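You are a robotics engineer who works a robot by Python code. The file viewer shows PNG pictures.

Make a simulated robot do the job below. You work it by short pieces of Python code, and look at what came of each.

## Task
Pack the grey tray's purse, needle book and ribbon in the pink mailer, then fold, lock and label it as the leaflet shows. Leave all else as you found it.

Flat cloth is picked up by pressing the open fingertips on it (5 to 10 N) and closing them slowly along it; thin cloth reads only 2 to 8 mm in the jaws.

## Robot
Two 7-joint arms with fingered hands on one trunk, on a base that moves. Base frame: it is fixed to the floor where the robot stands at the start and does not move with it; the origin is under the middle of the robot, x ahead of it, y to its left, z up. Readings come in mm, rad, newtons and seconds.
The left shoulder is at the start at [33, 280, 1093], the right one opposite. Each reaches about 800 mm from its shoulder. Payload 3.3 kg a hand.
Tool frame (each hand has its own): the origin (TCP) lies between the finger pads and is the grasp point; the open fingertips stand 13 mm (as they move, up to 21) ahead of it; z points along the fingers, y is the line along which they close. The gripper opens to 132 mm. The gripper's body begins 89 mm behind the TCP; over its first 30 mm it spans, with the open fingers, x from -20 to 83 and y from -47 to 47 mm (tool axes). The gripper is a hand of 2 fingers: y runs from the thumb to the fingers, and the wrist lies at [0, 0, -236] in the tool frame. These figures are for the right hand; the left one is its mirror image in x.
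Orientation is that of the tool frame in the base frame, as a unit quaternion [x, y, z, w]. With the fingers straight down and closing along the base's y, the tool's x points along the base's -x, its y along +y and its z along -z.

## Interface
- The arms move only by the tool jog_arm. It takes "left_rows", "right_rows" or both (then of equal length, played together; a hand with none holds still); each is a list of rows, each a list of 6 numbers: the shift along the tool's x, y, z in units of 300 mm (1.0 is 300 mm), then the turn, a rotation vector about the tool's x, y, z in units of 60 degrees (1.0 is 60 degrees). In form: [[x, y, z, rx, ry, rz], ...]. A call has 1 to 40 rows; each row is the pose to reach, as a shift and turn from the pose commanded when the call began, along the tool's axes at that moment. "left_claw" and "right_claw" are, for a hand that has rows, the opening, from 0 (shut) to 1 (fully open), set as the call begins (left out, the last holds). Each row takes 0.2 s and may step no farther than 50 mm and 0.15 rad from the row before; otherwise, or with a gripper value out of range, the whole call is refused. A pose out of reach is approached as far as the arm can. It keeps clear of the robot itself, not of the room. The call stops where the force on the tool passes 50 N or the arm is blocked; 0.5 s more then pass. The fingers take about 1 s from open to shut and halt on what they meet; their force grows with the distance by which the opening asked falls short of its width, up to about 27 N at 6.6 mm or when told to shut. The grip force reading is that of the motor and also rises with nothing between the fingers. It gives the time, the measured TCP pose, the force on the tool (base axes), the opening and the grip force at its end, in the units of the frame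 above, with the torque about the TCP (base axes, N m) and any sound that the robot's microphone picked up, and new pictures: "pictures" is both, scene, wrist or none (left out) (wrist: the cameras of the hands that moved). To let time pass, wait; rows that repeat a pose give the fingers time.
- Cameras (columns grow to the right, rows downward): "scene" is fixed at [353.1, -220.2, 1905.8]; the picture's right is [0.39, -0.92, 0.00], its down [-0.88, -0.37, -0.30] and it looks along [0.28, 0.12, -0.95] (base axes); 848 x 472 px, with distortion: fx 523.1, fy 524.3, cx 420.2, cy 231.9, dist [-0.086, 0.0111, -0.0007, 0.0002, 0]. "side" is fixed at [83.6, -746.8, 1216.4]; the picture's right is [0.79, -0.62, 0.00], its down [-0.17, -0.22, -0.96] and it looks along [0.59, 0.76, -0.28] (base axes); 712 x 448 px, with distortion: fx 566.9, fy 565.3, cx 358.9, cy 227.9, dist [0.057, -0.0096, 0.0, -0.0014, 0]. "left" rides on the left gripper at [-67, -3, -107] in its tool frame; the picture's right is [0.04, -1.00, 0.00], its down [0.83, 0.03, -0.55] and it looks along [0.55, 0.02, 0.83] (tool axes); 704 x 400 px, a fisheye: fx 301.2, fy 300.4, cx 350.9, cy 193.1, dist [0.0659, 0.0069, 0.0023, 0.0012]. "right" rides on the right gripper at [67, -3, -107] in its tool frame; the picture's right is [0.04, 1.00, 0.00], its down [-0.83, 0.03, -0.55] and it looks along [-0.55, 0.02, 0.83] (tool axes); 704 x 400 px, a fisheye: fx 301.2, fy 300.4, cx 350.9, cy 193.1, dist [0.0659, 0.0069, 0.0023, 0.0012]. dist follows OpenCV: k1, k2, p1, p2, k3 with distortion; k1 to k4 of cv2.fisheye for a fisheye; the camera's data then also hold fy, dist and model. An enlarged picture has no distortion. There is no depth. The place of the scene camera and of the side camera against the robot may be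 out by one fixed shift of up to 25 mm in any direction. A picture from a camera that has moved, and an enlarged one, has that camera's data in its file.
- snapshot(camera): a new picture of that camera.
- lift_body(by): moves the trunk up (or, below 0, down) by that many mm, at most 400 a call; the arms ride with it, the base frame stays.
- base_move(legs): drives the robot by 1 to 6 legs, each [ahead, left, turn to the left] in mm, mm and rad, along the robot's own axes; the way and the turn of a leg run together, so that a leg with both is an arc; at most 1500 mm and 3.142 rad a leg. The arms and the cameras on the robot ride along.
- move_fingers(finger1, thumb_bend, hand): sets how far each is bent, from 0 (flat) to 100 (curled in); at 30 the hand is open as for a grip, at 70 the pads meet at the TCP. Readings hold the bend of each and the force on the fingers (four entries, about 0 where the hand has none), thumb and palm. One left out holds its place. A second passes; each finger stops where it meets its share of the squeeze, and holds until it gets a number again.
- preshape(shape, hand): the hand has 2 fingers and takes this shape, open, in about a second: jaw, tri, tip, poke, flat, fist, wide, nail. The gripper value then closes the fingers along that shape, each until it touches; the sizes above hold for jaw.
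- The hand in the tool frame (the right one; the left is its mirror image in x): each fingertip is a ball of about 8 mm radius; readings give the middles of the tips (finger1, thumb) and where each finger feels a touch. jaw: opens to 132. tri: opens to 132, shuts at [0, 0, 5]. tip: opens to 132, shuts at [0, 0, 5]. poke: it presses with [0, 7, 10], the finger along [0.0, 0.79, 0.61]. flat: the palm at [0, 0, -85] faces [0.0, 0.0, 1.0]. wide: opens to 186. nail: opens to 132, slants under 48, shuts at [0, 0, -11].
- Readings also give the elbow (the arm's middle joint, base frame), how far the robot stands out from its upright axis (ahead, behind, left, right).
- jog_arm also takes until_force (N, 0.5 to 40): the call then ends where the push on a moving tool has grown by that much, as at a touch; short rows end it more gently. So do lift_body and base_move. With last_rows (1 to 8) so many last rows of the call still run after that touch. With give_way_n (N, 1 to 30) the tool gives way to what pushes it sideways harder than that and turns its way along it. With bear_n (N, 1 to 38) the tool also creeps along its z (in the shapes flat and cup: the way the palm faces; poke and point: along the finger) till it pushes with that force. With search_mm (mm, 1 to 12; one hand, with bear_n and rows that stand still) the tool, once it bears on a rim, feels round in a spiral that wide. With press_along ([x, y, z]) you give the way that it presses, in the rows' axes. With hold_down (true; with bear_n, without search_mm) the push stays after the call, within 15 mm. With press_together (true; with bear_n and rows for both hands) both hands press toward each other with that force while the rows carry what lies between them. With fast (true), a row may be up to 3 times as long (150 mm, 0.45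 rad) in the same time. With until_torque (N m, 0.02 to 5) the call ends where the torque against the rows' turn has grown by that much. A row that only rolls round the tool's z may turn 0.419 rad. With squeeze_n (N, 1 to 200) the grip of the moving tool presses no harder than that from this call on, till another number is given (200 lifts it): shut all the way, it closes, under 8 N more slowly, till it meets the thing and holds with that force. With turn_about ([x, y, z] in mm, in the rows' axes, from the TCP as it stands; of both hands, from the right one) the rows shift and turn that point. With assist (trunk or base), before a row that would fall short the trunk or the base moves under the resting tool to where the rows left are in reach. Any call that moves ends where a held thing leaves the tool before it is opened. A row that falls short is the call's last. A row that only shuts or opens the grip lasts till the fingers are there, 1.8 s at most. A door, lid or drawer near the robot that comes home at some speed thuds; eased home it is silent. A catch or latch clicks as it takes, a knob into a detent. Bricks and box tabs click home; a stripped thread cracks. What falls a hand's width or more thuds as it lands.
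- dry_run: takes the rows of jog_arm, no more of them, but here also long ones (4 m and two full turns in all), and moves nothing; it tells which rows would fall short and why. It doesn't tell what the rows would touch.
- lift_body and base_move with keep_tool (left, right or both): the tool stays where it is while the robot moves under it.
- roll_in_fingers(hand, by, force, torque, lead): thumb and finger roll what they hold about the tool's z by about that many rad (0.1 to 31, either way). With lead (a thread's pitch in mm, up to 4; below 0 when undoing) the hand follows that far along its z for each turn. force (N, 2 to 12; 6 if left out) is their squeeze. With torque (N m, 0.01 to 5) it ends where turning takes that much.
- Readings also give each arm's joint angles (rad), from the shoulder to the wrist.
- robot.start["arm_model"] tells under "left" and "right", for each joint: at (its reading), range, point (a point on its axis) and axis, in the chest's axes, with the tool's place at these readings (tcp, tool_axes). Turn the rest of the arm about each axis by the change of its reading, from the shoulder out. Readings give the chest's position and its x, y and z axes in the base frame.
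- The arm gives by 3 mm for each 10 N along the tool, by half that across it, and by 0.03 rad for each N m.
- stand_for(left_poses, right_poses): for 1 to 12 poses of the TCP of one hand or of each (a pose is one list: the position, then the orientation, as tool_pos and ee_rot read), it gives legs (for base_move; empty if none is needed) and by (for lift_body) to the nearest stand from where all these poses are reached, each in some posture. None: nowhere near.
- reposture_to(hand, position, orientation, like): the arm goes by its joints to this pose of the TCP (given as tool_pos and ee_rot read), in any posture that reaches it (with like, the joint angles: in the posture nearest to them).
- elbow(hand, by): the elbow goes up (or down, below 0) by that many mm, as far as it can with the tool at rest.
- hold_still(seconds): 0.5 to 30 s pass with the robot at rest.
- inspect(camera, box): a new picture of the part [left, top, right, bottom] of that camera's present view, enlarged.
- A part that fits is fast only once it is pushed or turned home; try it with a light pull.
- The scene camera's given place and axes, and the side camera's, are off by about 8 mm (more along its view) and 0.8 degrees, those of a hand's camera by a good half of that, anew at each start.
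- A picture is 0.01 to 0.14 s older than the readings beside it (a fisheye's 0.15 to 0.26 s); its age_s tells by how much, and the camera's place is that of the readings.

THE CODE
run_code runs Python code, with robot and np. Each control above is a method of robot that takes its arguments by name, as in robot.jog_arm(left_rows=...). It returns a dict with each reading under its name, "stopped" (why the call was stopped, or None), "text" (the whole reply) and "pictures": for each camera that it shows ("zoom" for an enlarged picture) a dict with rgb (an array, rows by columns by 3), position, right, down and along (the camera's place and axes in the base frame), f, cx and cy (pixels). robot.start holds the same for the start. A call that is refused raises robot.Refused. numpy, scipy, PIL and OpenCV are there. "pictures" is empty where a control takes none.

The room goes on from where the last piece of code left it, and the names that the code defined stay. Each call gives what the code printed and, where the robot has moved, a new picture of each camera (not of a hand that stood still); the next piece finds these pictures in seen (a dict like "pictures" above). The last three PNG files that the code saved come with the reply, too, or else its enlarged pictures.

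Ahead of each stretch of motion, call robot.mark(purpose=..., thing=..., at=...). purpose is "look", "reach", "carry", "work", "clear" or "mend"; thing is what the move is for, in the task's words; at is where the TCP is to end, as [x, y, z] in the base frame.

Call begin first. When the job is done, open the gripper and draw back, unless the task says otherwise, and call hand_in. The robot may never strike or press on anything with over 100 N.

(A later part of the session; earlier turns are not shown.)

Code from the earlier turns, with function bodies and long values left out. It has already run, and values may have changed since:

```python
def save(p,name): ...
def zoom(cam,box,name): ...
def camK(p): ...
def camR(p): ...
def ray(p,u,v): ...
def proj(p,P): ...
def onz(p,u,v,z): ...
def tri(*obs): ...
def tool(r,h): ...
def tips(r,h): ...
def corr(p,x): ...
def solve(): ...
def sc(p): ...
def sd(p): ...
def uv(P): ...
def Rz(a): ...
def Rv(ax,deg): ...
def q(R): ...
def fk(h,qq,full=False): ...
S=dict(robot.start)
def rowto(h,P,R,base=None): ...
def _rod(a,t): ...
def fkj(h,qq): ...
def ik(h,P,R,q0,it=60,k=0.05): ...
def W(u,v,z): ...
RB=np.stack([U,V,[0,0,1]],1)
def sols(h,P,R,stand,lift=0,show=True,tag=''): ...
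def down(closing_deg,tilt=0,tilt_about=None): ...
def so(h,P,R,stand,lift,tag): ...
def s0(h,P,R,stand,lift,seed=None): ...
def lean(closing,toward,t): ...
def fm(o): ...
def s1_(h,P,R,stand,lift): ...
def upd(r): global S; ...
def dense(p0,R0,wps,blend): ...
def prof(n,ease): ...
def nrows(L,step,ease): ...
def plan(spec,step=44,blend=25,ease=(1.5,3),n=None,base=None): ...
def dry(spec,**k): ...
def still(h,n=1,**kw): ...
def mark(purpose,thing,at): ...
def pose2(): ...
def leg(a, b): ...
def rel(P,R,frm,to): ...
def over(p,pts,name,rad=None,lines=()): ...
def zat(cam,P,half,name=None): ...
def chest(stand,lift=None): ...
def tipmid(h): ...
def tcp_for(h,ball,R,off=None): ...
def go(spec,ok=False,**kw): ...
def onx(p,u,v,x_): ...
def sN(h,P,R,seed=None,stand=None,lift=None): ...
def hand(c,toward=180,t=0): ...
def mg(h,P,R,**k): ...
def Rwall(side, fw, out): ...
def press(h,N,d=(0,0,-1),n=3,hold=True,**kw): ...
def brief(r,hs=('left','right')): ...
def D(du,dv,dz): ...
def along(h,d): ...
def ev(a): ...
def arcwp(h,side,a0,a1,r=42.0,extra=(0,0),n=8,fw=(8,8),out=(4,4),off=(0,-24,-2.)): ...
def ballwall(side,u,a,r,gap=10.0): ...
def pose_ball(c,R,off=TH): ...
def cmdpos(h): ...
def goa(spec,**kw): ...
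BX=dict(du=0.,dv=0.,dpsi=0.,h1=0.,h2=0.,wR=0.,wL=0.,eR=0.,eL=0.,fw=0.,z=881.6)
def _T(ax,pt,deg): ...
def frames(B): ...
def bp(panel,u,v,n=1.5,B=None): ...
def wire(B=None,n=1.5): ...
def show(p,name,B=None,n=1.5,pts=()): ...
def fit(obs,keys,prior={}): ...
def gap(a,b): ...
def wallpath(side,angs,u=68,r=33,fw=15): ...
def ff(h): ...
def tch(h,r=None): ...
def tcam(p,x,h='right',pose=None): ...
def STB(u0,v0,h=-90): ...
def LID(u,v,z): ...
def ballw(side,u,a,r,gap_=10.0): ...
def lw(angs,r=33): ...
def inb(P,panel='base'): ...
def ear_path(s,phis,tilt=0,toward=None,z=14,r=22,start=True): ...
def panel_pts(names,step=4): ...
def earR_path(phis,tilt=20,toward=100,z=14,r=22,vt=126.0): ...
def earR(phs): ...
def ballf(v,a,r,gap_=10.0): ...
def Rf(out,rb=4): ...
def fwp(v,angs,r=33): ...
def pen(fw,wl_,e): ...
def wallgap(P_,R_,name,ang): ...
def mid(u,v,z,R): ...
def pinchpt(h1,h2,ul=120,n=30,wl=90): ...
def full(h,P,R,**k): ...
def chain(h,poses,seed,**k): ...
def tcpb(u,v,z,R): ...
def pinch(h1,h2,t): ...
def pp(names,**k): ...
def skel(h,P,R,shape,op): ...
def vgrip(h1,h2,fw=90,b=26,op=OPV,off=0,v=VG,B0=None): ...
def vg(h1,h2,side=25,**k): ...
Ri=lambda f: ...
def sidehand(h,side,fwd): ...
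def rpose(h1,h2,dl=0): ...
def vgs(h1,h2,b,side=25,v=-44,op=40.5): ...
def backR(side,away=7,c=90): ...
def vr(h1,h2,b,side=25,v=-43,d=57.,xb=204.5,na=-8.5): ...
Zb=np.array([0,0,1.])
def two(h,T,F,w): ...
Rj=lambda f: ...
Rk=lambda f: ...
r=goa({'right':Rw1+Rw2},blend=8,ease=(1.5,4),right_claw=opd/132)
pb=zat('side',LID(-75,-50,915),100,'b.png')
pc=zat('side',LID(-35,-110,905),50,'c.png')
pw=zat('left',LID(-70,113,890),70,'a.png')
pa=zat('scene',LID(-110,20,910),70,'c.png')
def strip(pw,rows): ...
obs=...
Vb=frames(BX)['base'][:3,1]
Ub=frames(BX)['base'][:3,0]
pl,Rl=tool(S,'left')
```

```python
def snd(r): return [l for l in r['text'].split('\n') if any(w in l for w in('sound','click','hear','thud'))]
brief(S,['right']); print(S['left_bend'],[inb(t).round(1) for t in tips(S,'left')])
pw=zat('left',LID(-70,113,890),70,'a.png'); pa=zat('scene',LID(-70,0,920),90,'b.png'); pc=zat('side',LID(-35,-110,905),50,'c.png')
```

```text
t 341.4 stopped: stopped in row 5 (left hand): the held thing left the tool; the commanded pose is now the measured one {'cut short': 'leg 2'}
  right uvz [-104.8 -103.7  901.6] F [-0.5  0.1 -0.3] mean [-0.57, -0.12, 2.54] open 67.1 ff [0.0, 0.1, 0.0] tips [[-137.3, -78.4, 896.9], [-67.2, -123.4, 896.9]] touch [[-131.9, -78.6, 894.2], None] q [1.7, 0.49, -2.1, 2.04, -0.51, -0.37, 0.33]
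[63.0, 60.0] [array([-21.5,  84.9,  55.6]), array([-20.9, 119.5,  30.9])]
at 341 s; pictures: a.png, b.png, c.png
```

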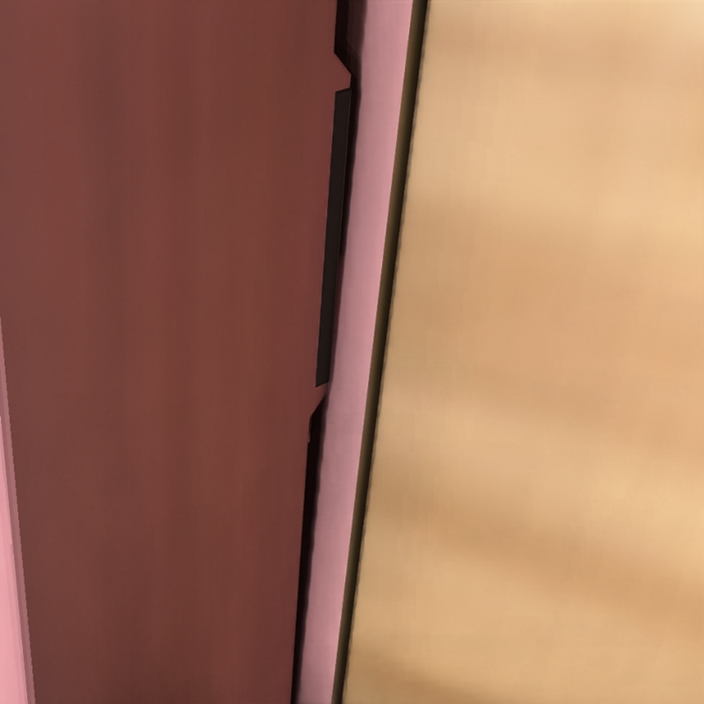

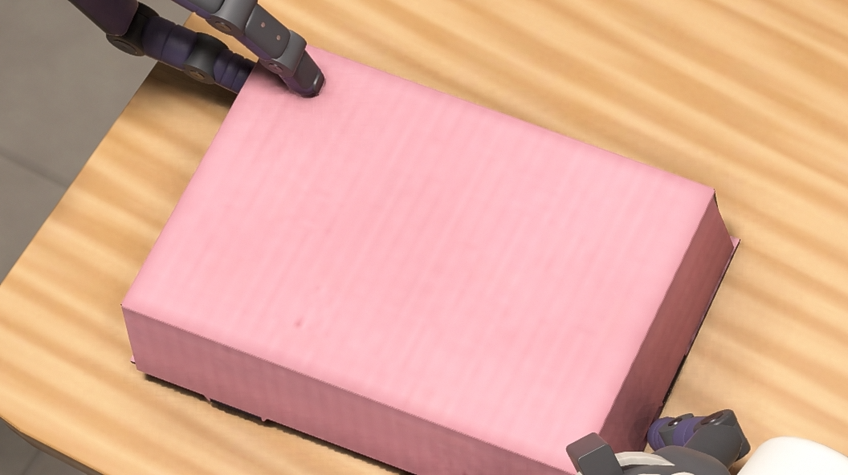

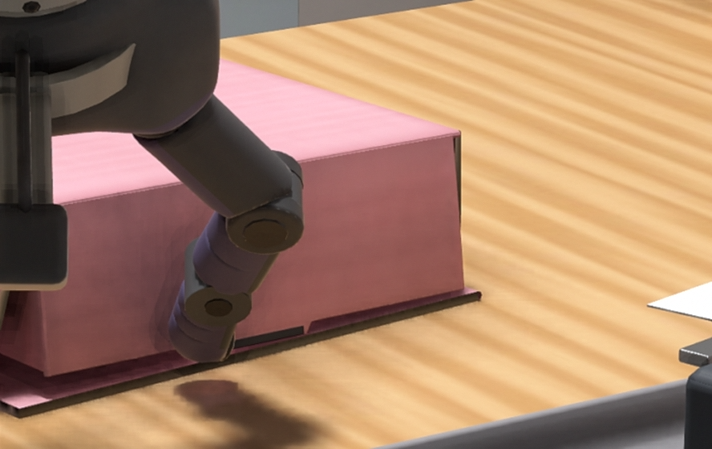

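```python
obs=[(pc,(480,292),('base',0,-119.7,1.5)),(pc,(18,409),('base',-160.6,-119.7,1.5)),(pc,(457,133),('spine',45,-110.5,0)),(pc,(46,376),('wR',193,-153.8,-1.5)),(pc,(464,288),('wR',47.5,-153.8,-1.5)),
     (pa,(122,305),('lid',195.5,111.3,-1.5)),(pa,(138,370),('front',239,110.7,-1.5)),(pa,(130,362),('base',-160.6,119.7,1.5)),(pa,(740,239),('base',0,-119.7,1.5)),(pa,(713,189),('spine',45,-110.5,0))]
fit(obs,['du','dv','dpsi','h1','h2','fw','wR'])
print('side tab',inb(bp('wR',106.5,-157.3,0)),inb(bp('wR',133.5,-157.3,0)),'front tab',inb(bp('front',242.3,-60,0)),[inb(t).round(1) for t in tips(S,'right')+tips(S,'left')])
def ltab(name='a.png'):
    "distance of the left tab's outer foot from the base's edge"
    p=zat('left',LID(-70,113,890),70,name); return p
for a in [(351,88),(329,383),(403,88),(371,383)]: print(inb(onz(pw,*a,882.5)).round(1))
pl,Rl=tool(S,'left'); f1=tips(S,'left')[0]; print('cmd',(cmdpos('left')-pl)@RB)
Rq=Rv(Ub,-7); th=tips(S,'left')[1]; print('thumb shift',(Rq@(th-f1)+f1-th)@RB)
```

```text
{'du': 28.7, 'dv': 18.9, 'dpsi': 6.4, 'h1': 90.9, 'h2': 87.3, 'fw': 74.7, 'wR': 83.0} res mm [-0.4, -0.1, 0.3, -0.1, 0.2, 0.8, 0.5, -0.1, -0.4, -0.1, 0.2, -0.4, 0.3, 0.2, 0.3, -0.2, -0.7, -0.0, -0.2, 0.5]
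side tab [ -63.6 -116.9    1.3] [ -90.6 -116.9    2.2] front tab [-164.9  -60.     5.1] [array([-175.9,  -78.1,   16.1]), array([-111.3, -130.6,   16.1]), array([-21.1,  84.7,  55.6]), array([-20.5, 119.2,  30.9])]
[-88.7 109.8   1.7]
[-63.  110.7   1.7]
[-88.6 115.    1.7]
[-63.6 115.4   1.7]
cmd [-1.7  2.1 -4.3]
thumb shift [ 0.4 -3.2 -4. ]
at 341 s; pictures: scene, side
```

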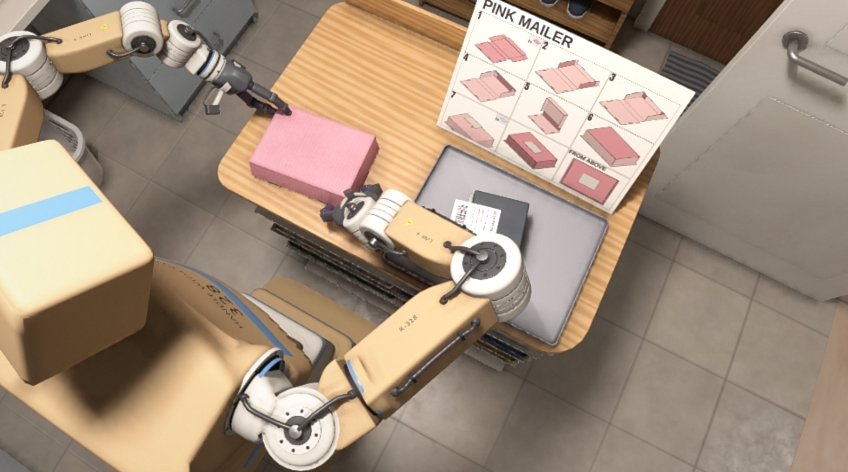

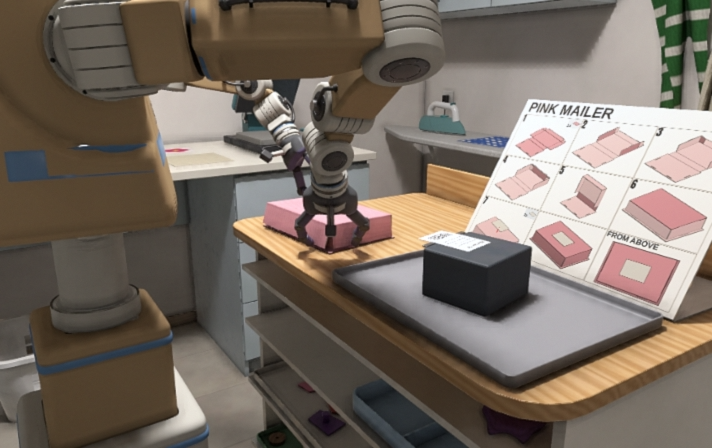

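```python
Pn=Rq@(pl-f1)+f1-Zb*6+Vb*1.5
mark('work','left side wall of the pink mailer',Pn)
r=go({'left':[(Pn,Rq@Rl)]},n=4,ease=(1.5,1.5),hold=2,ok=True)
print(snd(r),S['left_bend'],[inb(t).round(1) for t in tips(S,'left')])
pw=zat('left',LID(-70,113,890),70,'a.png'); pc=zat('side',LID(-35,-110,905),50,'c.png'); show(pc,'c.png')
```

```text
t 342.8 stopped: None {}
  left uvz [ -4.7 121.5 929.1] F [-3.8  3.3 16.7] mean [-3.66, 3.43, 16.95] open 23.6 ff [14.9, 5.2, 0.1] tips [[-2.7, 100.6, 934.7], [-4.8, 131.1, 911.5]] touch [[-2.0, 100.5, 929.2], [-3.8, 125.2, 912.1]] q [1.35, 0.77, -1.57, 1.41, -0.7, 0.41, 0.86]
[] [61.0, 62.0] [array([-22.1,  84.7,  53.9]), array([-20.8, 115.3,  30.7])]
at 343 s; pictures: scene, left, side, a.png, c.png
```

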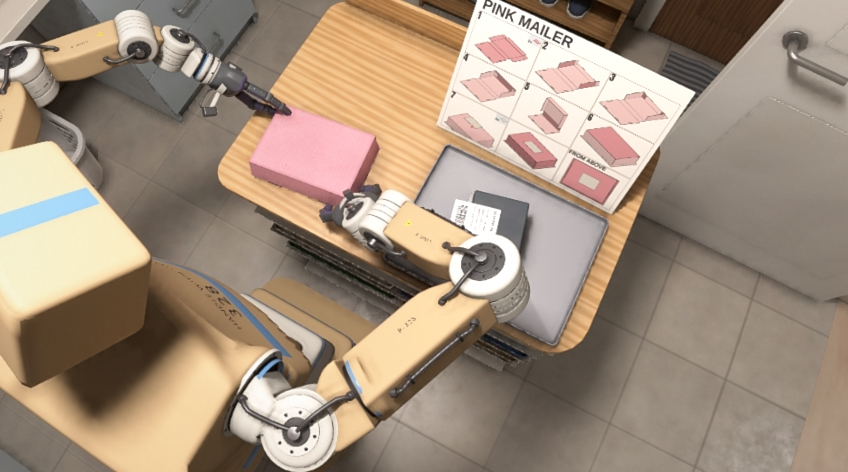

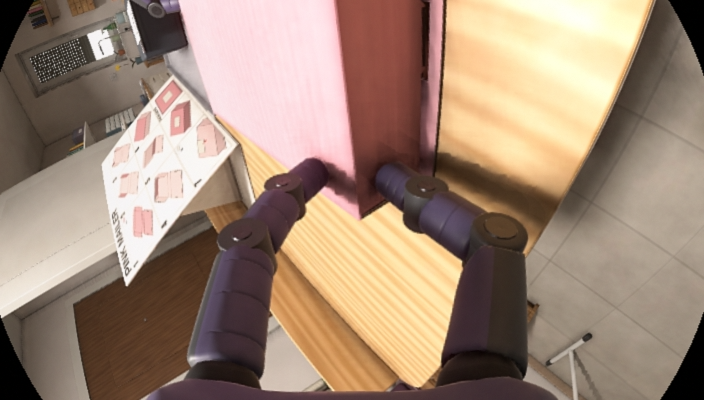

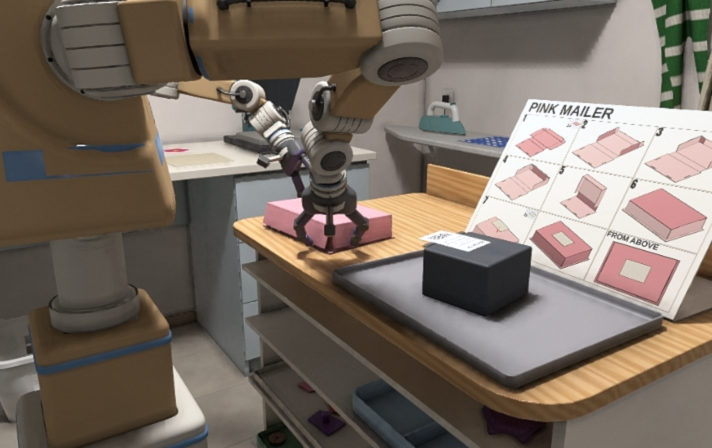

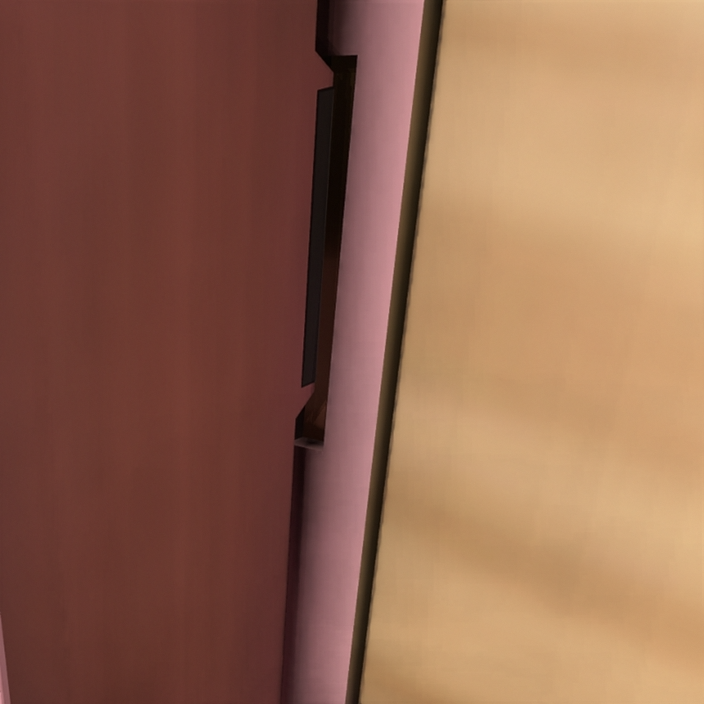

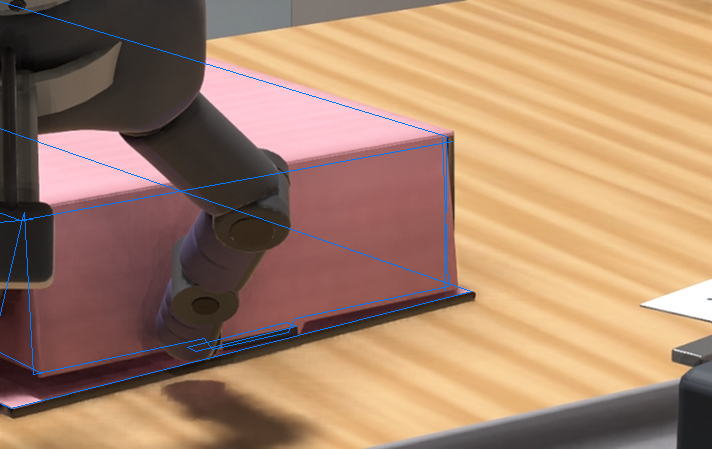

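```python
pr,Rr_=tool(S,'right')
mark('work','tabs of the pink mailer',pr+Ub*13+Vb*11)
r=go({'right':[(pr+Ub*8+Vb*2,Rr_),(pr+Ub*13+Vb*11,Rr_)]},blend=3,n=8,ease=(1,2),hold=2,until_force=7)
print(snd(r)); brief(S,['left']); print([inb(t).round(1) for t in tips(S,'right')])
pw=zat('left',LID(-70,113,890),70,'a.png'); pw2=zat('right',LID(-140,-110,890),130,'b.png'); pc=zat('side',LID(-70,-110,900),60,'c.png')
```

```text
t 345.0 stopped: stopped in row 8 (right hand): the force on the tool changed by as much as was asked; the commanded pose now lies on the row's line, as far along as the tool got {}
  right uvz [-94.5 -94.9 901. ] F [ 0.1 -1.8 -0.6]  open 68.5 ff [0.5, 1.5, 0.1] tips [[-128.2, -69.6, 896.8], [-56.6, -115.0, 896.9]] touch [[-120.9, -68.9, 895.5], [-57.1, -108.6, 895.5]] q [1.7, 0.46, -2.09, 1.99, -0.53, -0.35, 0.34]
[]
t 345.0 stopped: stopped in row 8 (right hand): the force on the tool changed by as much as was asked; the commanded pose now lies on the row's line, as far along as the tool got {'cut short': 'leg 2'}
  left uvz [ -3.2 122.6 932.6] F [-1.9 -1.2  9.5] mean [-3.66, 3.43, 16.95] open 22.8 ff [8.1, 2.3, 0.1] tips [[-1.4, 103.7, 933.9], [-3.2, 135.3, 911.7]] touch [[-2.0, 104.3, 928.8], [-2.6, 127.7, 911.6]] q [1.35, 0.78, -1.56, 1.42, -0.7, 0.41, 0.86]
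[array([-165.8,  -70.4,   16. ]), array([ -99.8, -123.5,   16.1])]
at 345 s; pictures: scene, right, left, side, a.png, b.png, c.png
```

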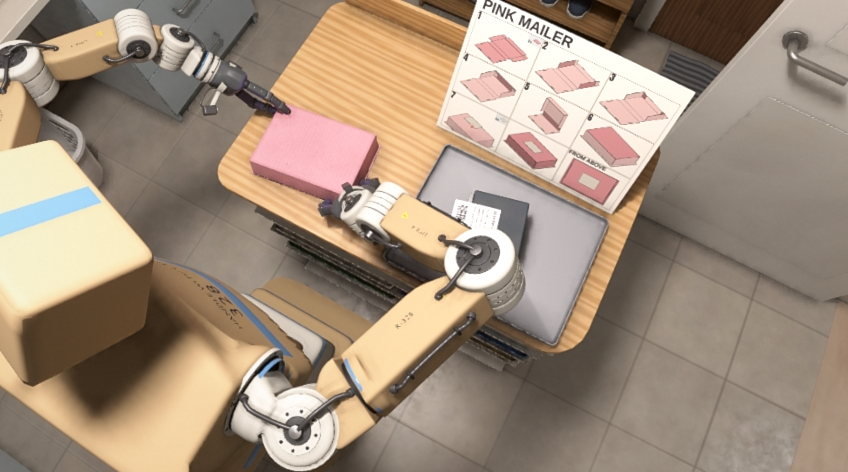

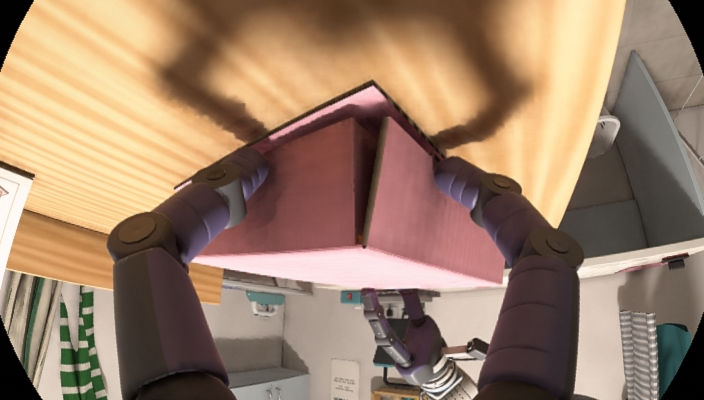

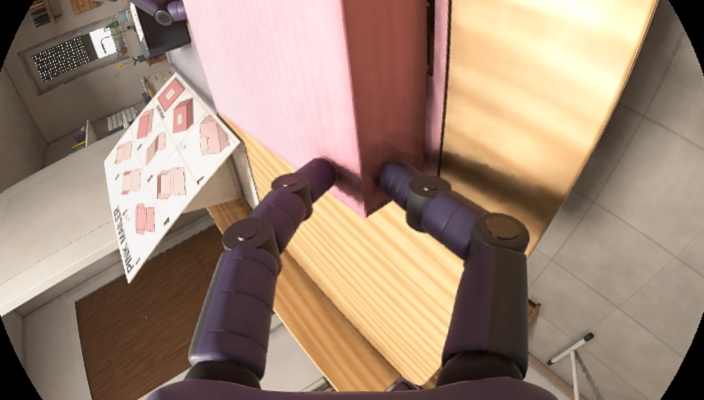

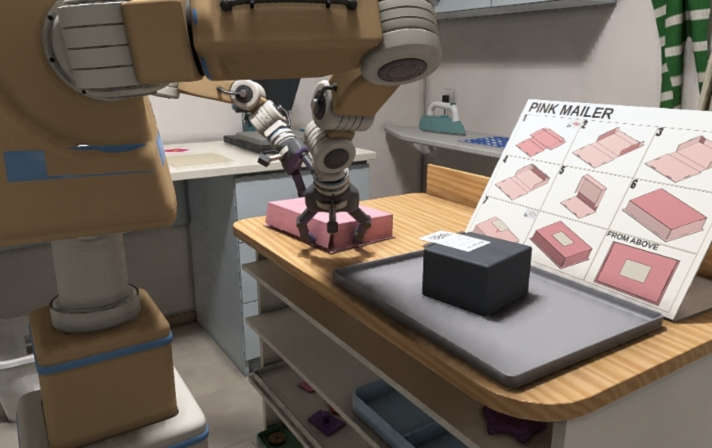

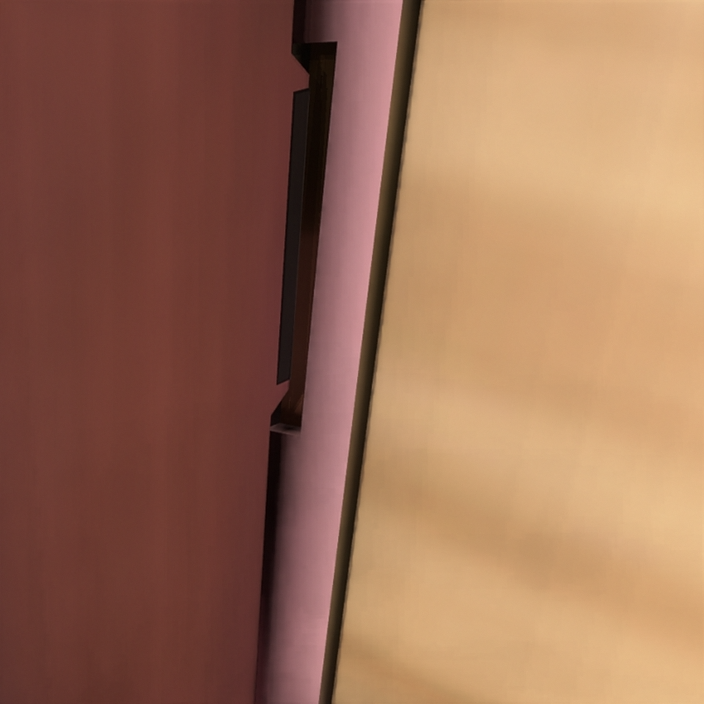

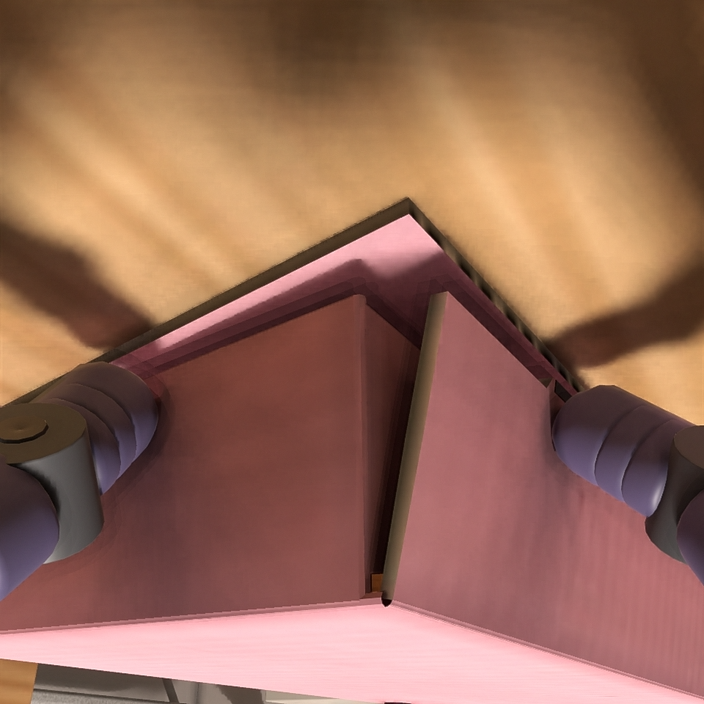

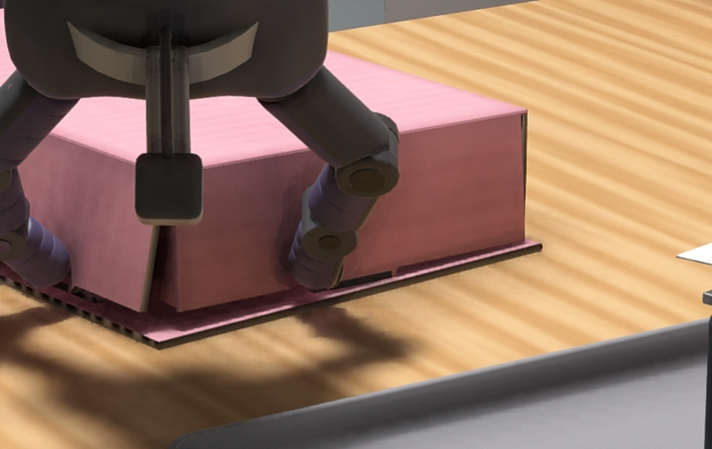

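```python
pa=zat('scene',LID(-70,0,920),90,'a.png'); pd=zat('side',LID(-60,-115,890),25,'b.png'); pe=zat('side',LID(-155,-50,895),40,'c.png')
```

```text
at 345 s; pictures: a.png, b.png, c.png
```

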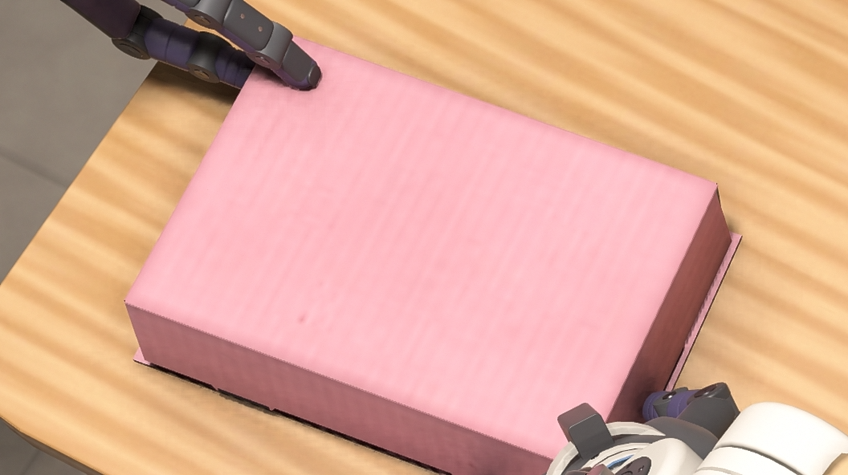

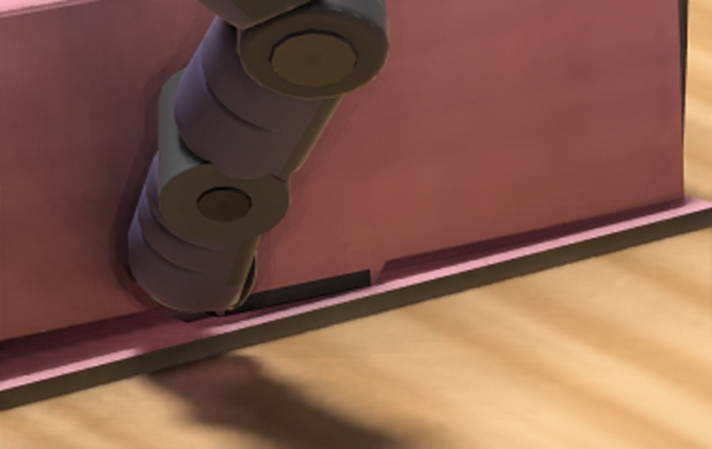

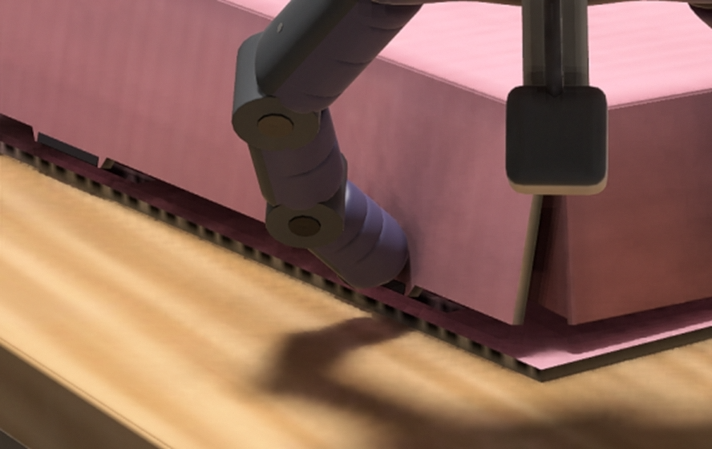

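```python
obs=[(pc,(541,243),('base',0,-119.7,1.5)),(pe,(541,370),('base',-160.6,-119.7,1.5)),(pc,(524,112),('spine',45,-110.5,0)),(pe,(570,326),('wR',193,-153.8,-1.5)),(pd,(684,201),('wR',47.5,-153.8,-1.5)),(pe,(513,325),('front',239,-110.7,-1.5)),
     (pa,(125,301),('lid',195.5,111.3,-1.5)),(pa,(146,361),('front',239,110.7,-1.5)),(pa,(133,360),('base',-160.6,119.7,1.5)),(pa,(742,235),('base',0,-119.7,1.5)),(pa,(716,184),('spine',45,-110.5,0))]
fit(obs,['du','dv','dpsi','h1','h2','fw','wR'])
print('side tab',inb(bp('wR',106.5,-157.3,0)),inb(bp('wR',133.5,-157.3,0)),'front tab',inb(bp('front',242.3,-60,0)),[inb(t).round(1) for t in tips(S,'right')+tips(S,'left')])
print('right tab foot',[inb(onz(pd,*a,882.3)).round(1) for a in[(370,286),(250,309)]],'edge',[inb(onz(pd,*a,882.3)).round(1) for a in[(370,294),(250,324)]])
print('right cam: wall corner',inb(onz(pw2,361,295,882.3+6)).round(1),'front corner',inb(onz(pw2,447,292,882.3+5.5)).round(1),'base corner',inb(onz(pw2,409,213,882.3)).round(1))
for h in('left','right'): print(h,(cmdpos(h)-tool(S,h)[0])@RB)
```

```text
{'du': 30.5, 'dv': 18.8, 'dpsi': 6.7, 'h1': 90.3, 'h2': 87.5, 'fw': 80.2, 'wR': 85.6} res mm [-0.1, 0.3, 0.1, -0.0, 0.1, 0.5, 0.6, -0.6, -0.3, -0.5, -0.0, 0.5, 0.2, -0.3, 0.0, 0.0, 0.3, -0.1, -0.6, 0.0, -0.4, 0.6]
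side tab [ -63.4 -114.8    1.5] [ -90.4 -114.8    2.5] front tab [-160.3  -60.     4.9] [array([-167.9,  -69.4,   16. ]), array([-102.1, -122.8,   16.1]), array([-21.9,  88. ,  53.1]), array([-20. , 119.5,  30.9])]
right tab foot [array([ -63. , -115.8,    1.5]), array([ -82.5, -113.2,    1.5])] edge [array([ -65.3, -118.5,    1.5]), array([ -86.7, -118.2,    1.5])]
right cam: wall corner [-156.4 -120.7    7.5] front corner [-166.7 -113.4    7. ] base corner [-167.8 -125.1    1.5]
left [-0.1  0.9 -4.3]
right [-1.7  0.2  0.2]
at 345 s; pictures: scene, side
```

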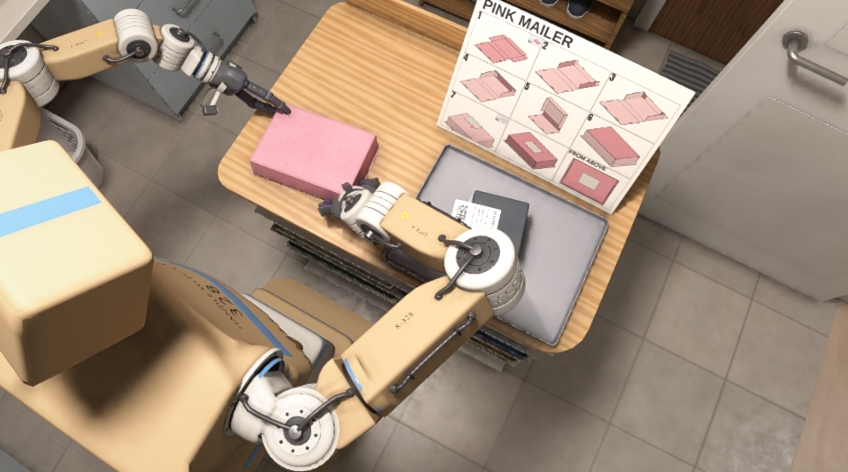

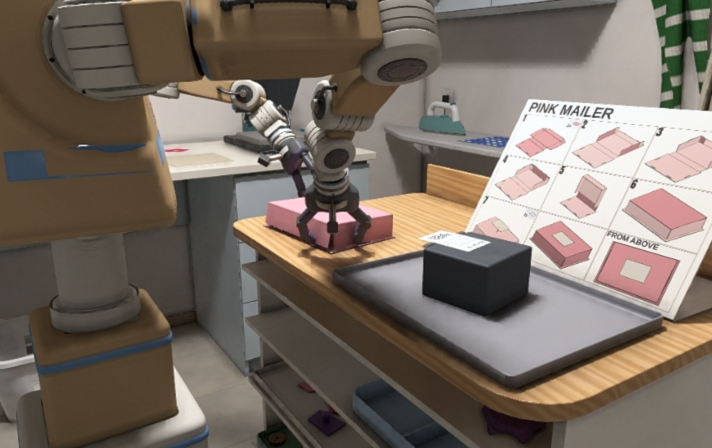

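```python
Vb=frames(BX)['base'][:3,1]; Ub=frames(BX)['base'][:3,0]
pr,Rr_=tool(S,'right')
mark('work','tabs of the pink mailer',pr+Ub*7.5+Vb*3.5)
r=go({'right':[(pr+Ub*5+Vb*0.8,Rr_),(pr+Ub*7.5+Vb*3.5,Rr_)]},blend=2,n=5,ease=(1,1.5),hold=2,ok=True)
print(snd(r)); brief(S,['left']); print([inb(t).round(1) for t in tips(S,'right')])
pw=zat('left',LID(-70,113,890),70,'a.png'); pd=zat('side',LID(-60,-115,890),25,'b.png'); pe=zat('side',LID(-155,-50,895),40,'c.png')
```

```text
t 346.9 stopped: None {}
  right uvz [-88.8 -91.8 902.1] F [-2.6 -4.2  1.2] mean [-3.59, -5.9, 1.58] open 66.7 ff [1.7, 3.4, 0.1] tips [[-122.5, -66.5, 897.9], [-52.4, -112.7, 897.6]] touch [[-115.3, -65.6, 897.8], [-53.3, -104.0, 897.4]] q [1.69, 0.44, -2.08, 1.96, -0.53, -0.33, 0.34]
[]
t 346.9 stopped: None {'cut short': 'leg 2'}
  left uvz [ -1.2 123.5 932.4] F [-0.3  2.7 11.6] mean [-0.12, 2.48, 11.27] open 20.1 ff [14.4, 4.5, 0.0] tips [[2.1, 105.1, 932.6], [-1.2, 134.8, 913.5]] touch [[1.1, 104.6, 926.7], [-0.2, 127.3, 913.4]] q [1.35, 0.78, -1.56, 1.42, -0.7, 0.42, 0.86]
[array([-161.9,  -67. ,   17.1]), array([ -97.6, -121.1,   16.8])]
at 347 s; pictures: scene, right, side, a.png, b.png, c.png
```

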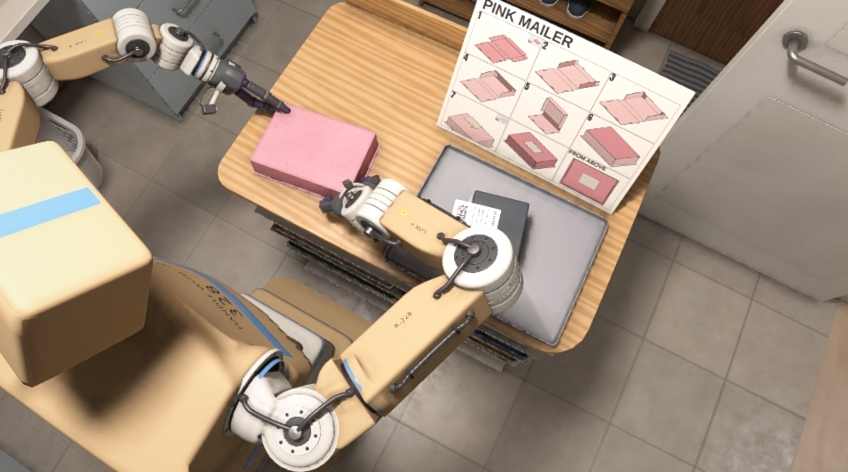

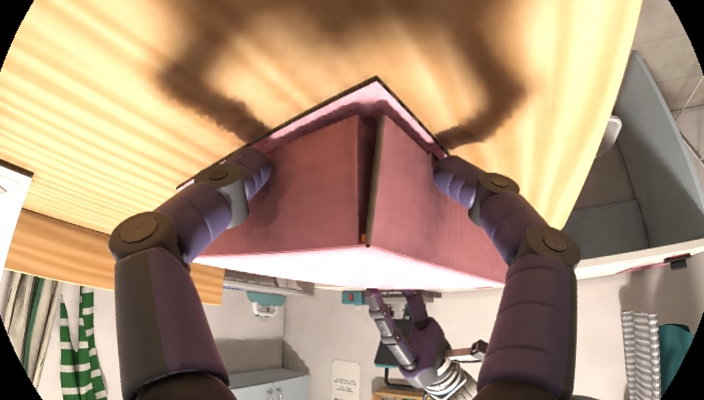

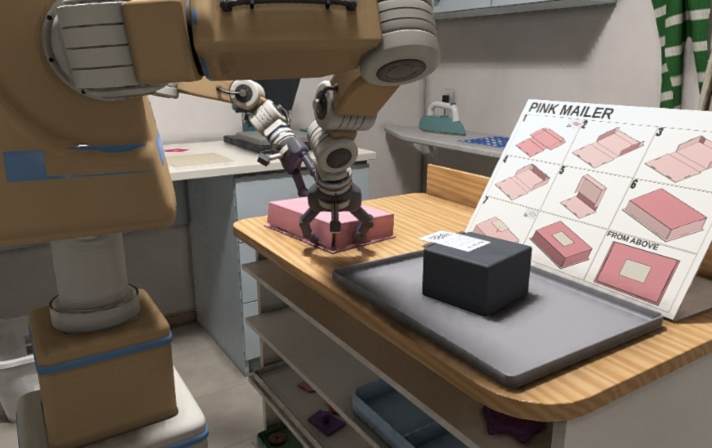

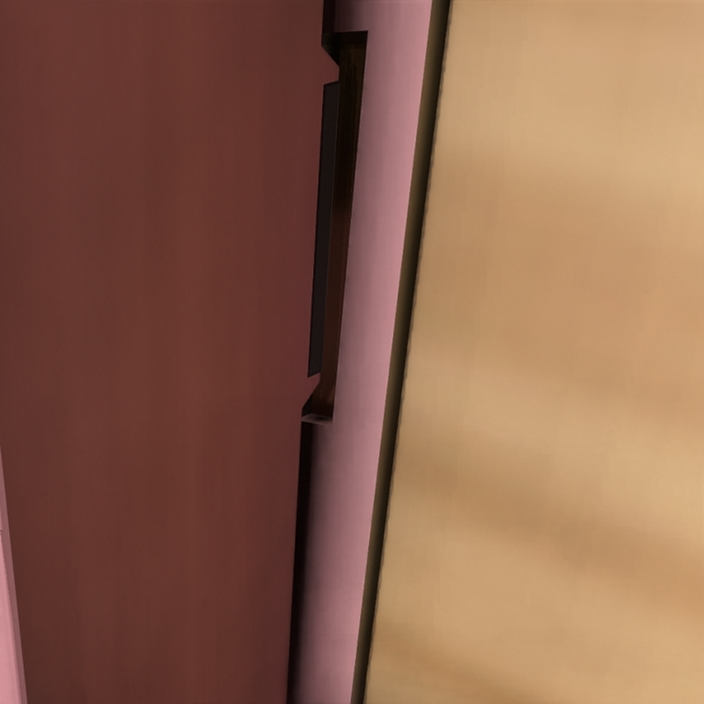

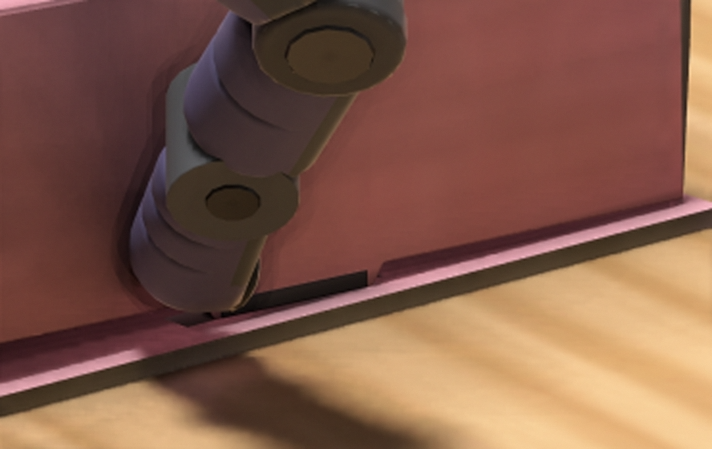

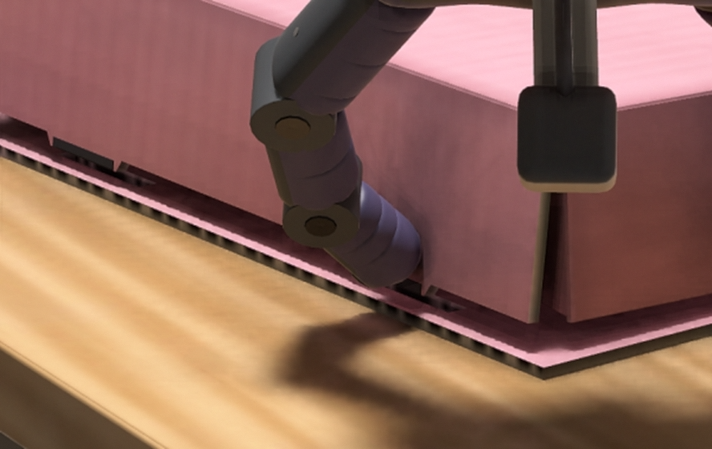

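```python
pr,Rr_=tool(S,'right')
r=go({'right':[(pr+Ub*3+Vb*1.5+Zb*1.5,Rr_)]},n=3,ease=(1,1),hold=2,ok=True)
print(snd(r)); brief(S,['left']); print([inb(t).round(1) for t in tips(S,'right')])
pw=zat('left',LID(-70,113,890),70,'a.png'); pd=zat('side',LID(-60,-115,890),25,'b.png'); pe=zat('side',LID(-155,-50,895),40,'c.png')
```

```text
t 348.5 stopped: None {}
  right uvz [-86.7 -89.4 901.5] F [-1.8 -3.7 -1.1] mean [-2.44, -3.63, -0.57] open 68.2 ff [1.4, 2.6, 0.1] tips [[-120.0, -63.5, 896.1], [-49.6, -109.7, 897.0]] touch [[-113.5, -62.4, 896.8], [-50.1, -103.3, 897.9]] q [1.69, 0.44, -2.08, 1.94, -0.54, -0.31, 0.34]
[]
t 348.5 stopped: None {'cut short': 'leg 2'}
  left uvz [ -0.9 123.7 932.3] F [-0.1  2.8 10.8] mean [0.52, 2.63, 10.96] open 19.8 ff [14.0, 4.5, 0.1] tips [[2.3, 105.4, 932.5], [-1.5, 134.6, 914.1]] touch [[1.2, 104.5, 926.3], [0.1, 128.1, 913.8]] q [1.35, 0.78, -1.56, 1.42, -0.7, 0.42, 0.86]
[array([-159.1,  -64.3,   15.3]), array([ -94.6, -118.4,   16.2])]
at 348 s; pictures: scene, right, side, a.png, b.png, c.png
```

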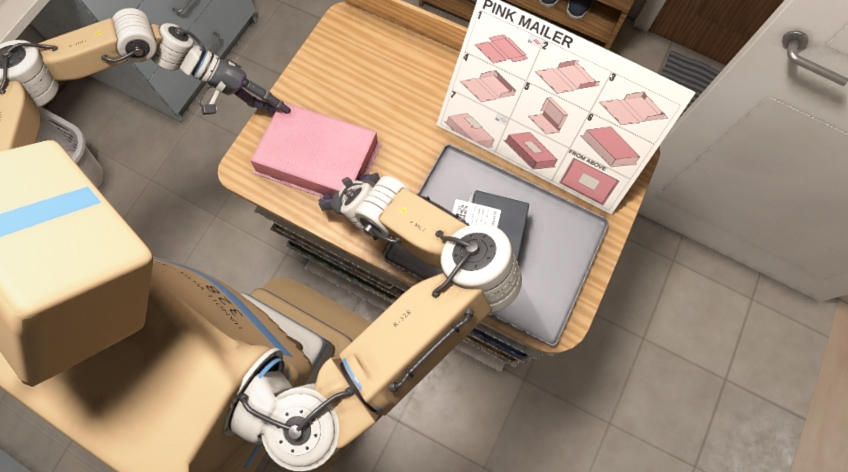

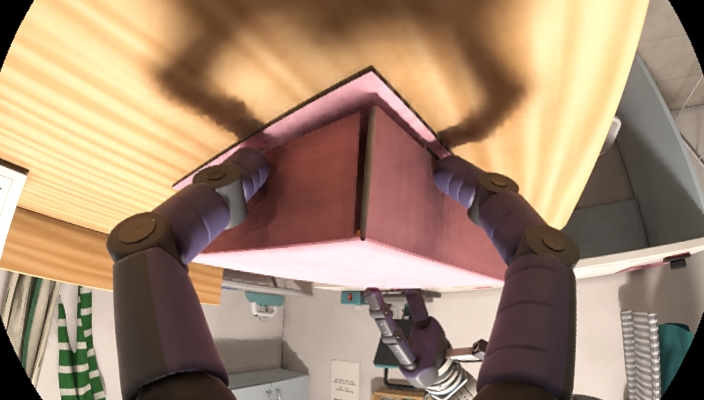

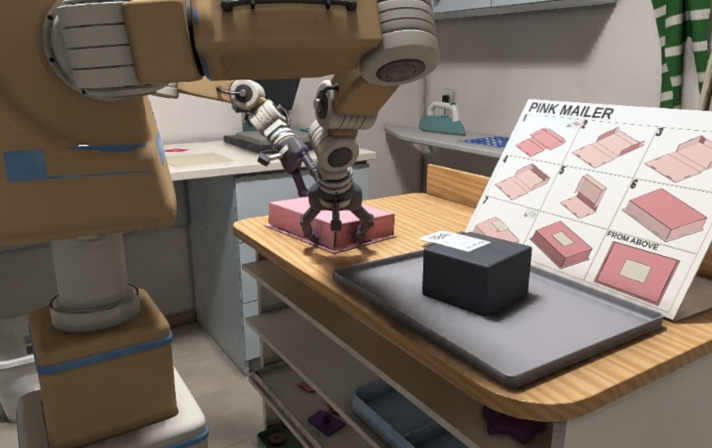

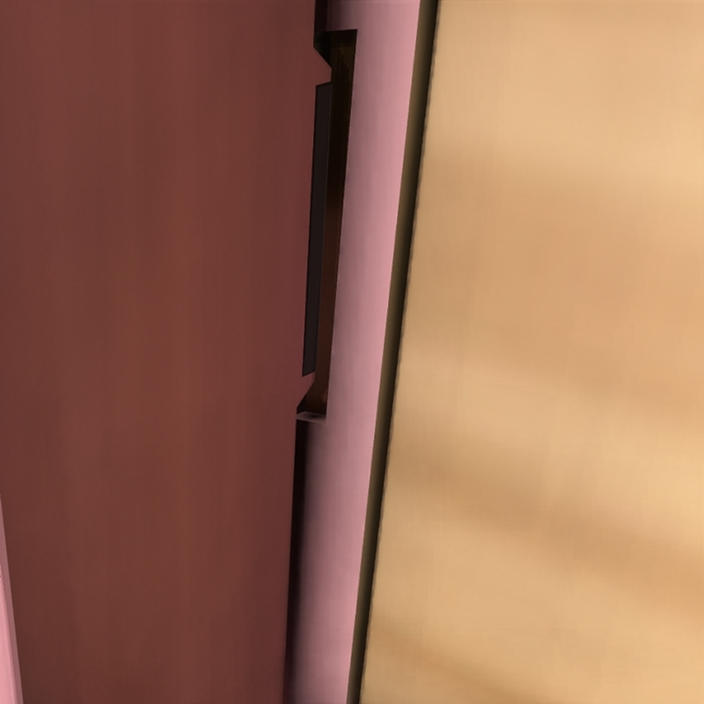

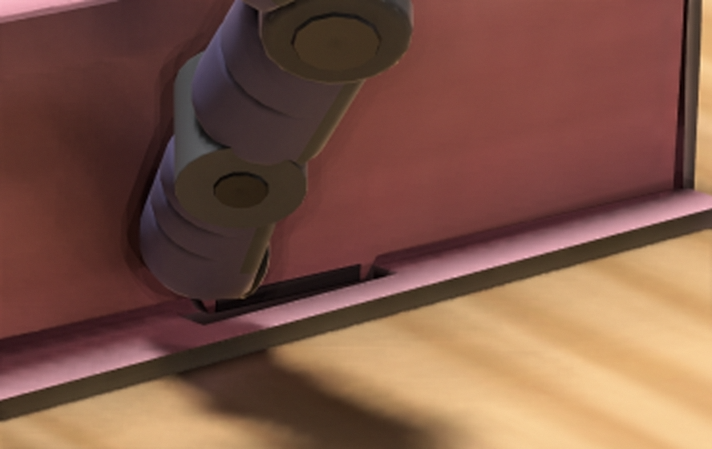

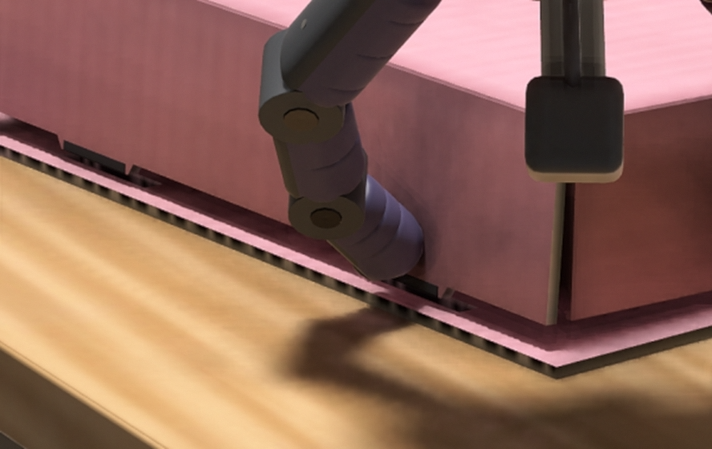

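```python
pa=zat('scene',LID(-70,0,920),90,'a.png'); pf=zat('side',LID(-152,60,887),18,'b.png'); pg=zat('scene',LID(-155,70,890),30,'c.png')
```

```text
at 348 s; pictures: a.png, b.png, c.png
```

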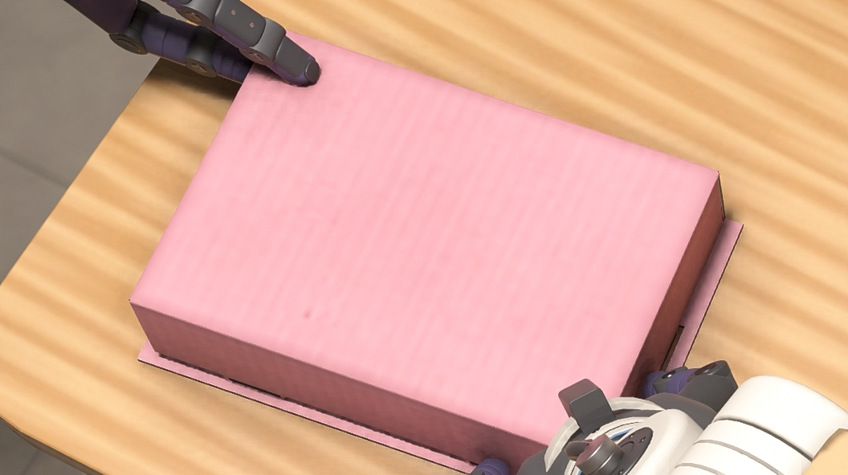

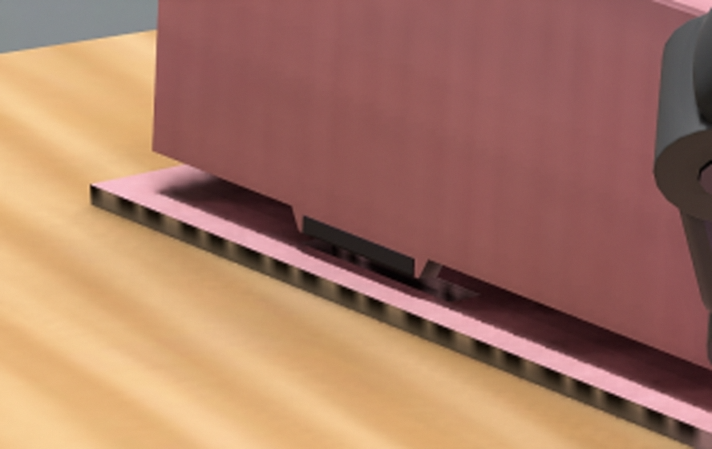

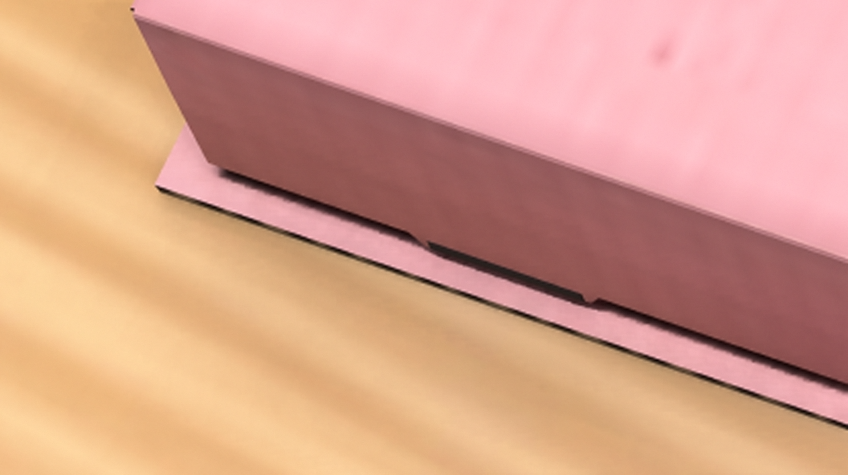

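```python
obs=[(pe,(557,366),('base',-160.6,-119.7,1.5)),(pe,(548,325),('front',239,-110.7,-1.5)),(pe,(572,321),('wR',193,-153.8,-1.5)),(pd,(674,189),('wR',47.5,-153.8,-1.5)),
     (pf,(91,184),('base',-160.6,119.7,1.5)),(pf,(153,150),('front',239,110.7,-1.5)),(pg,(156,186),('base',-160.6,119.7,1.5)),(pg,(207,161),('front',239,110.7,-1.5)),(pg,(133,12),('lid',195.5,111.3,-1.2)),
     (pa,(743,225),('base',0,-119.7,1.5)),(pa,(718,172),('spine',45,-110.5,0))]
fit(obs,['du','dv','dpsi','h1','h2','fw','wR'])
print('side tab',inb(bp('wR',106.5,-157.3,0)),inb(bp('wR',133.5,-157.3,0)),'front tab',inb(bp('front',242.3,-60,0)))
print('tab tip',tri((pf,417,279),(pg,589,304))[0].round(1), inb(tri((pf,417,279),(pg,589,304))[0]).round(1),'corner',inb(tri((pf,91,184),(pg,156,186))[0]).round(1),'wall corner',inb(tri((pf,153,150),(pg,207,161))[0]).round(1))
print('right slot outer corners',inb(onz(pd,203,325,882.3)).round(1),inb(onz(pd,397,273,882.3)).round(1),'tab foot',inb(onz(pd,361,279,882.3)).round(1),'edge',inb(onz(pd,370,295,882.3)).round(1))
```

```text
{'du': 33.6, 'dv': 20.8, 'dpsi': 7.8, 'h1': 90.0, 'h2': 87.9, 'fw': 86.9, 'wR': 92.0} res mm [-0.1, 0.5, -0.1, 0.4, 0.2, -0.5, -0.0, -0.0, -0.4, -0.2, -0.1, -0.1, 0.3, -0.0, 0.8, 0.2, 0.3, -0.7, -0.4, -0.6, -0.6, 0.8]
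side tab [ -63.1 -109.7    1.3] [ -90.1 -109.7    2.2] front tab [-154.6  -60.     3.8]
tab tip [636.  209.3 884.7] [-156.4   47.     3.9] corner [-160.3  120.     1.1] wall corner [-155.5  111.6    6.9]
right slot outer corners [ -93.1 -112.6    1.5] [ -57.8 -112.4    1.5] tab foot [ -63.4 -111.3    1.5] edge [ -67.2 -117.3    1.5]
at 348 s; pictures: none, as the robot has not moved
```

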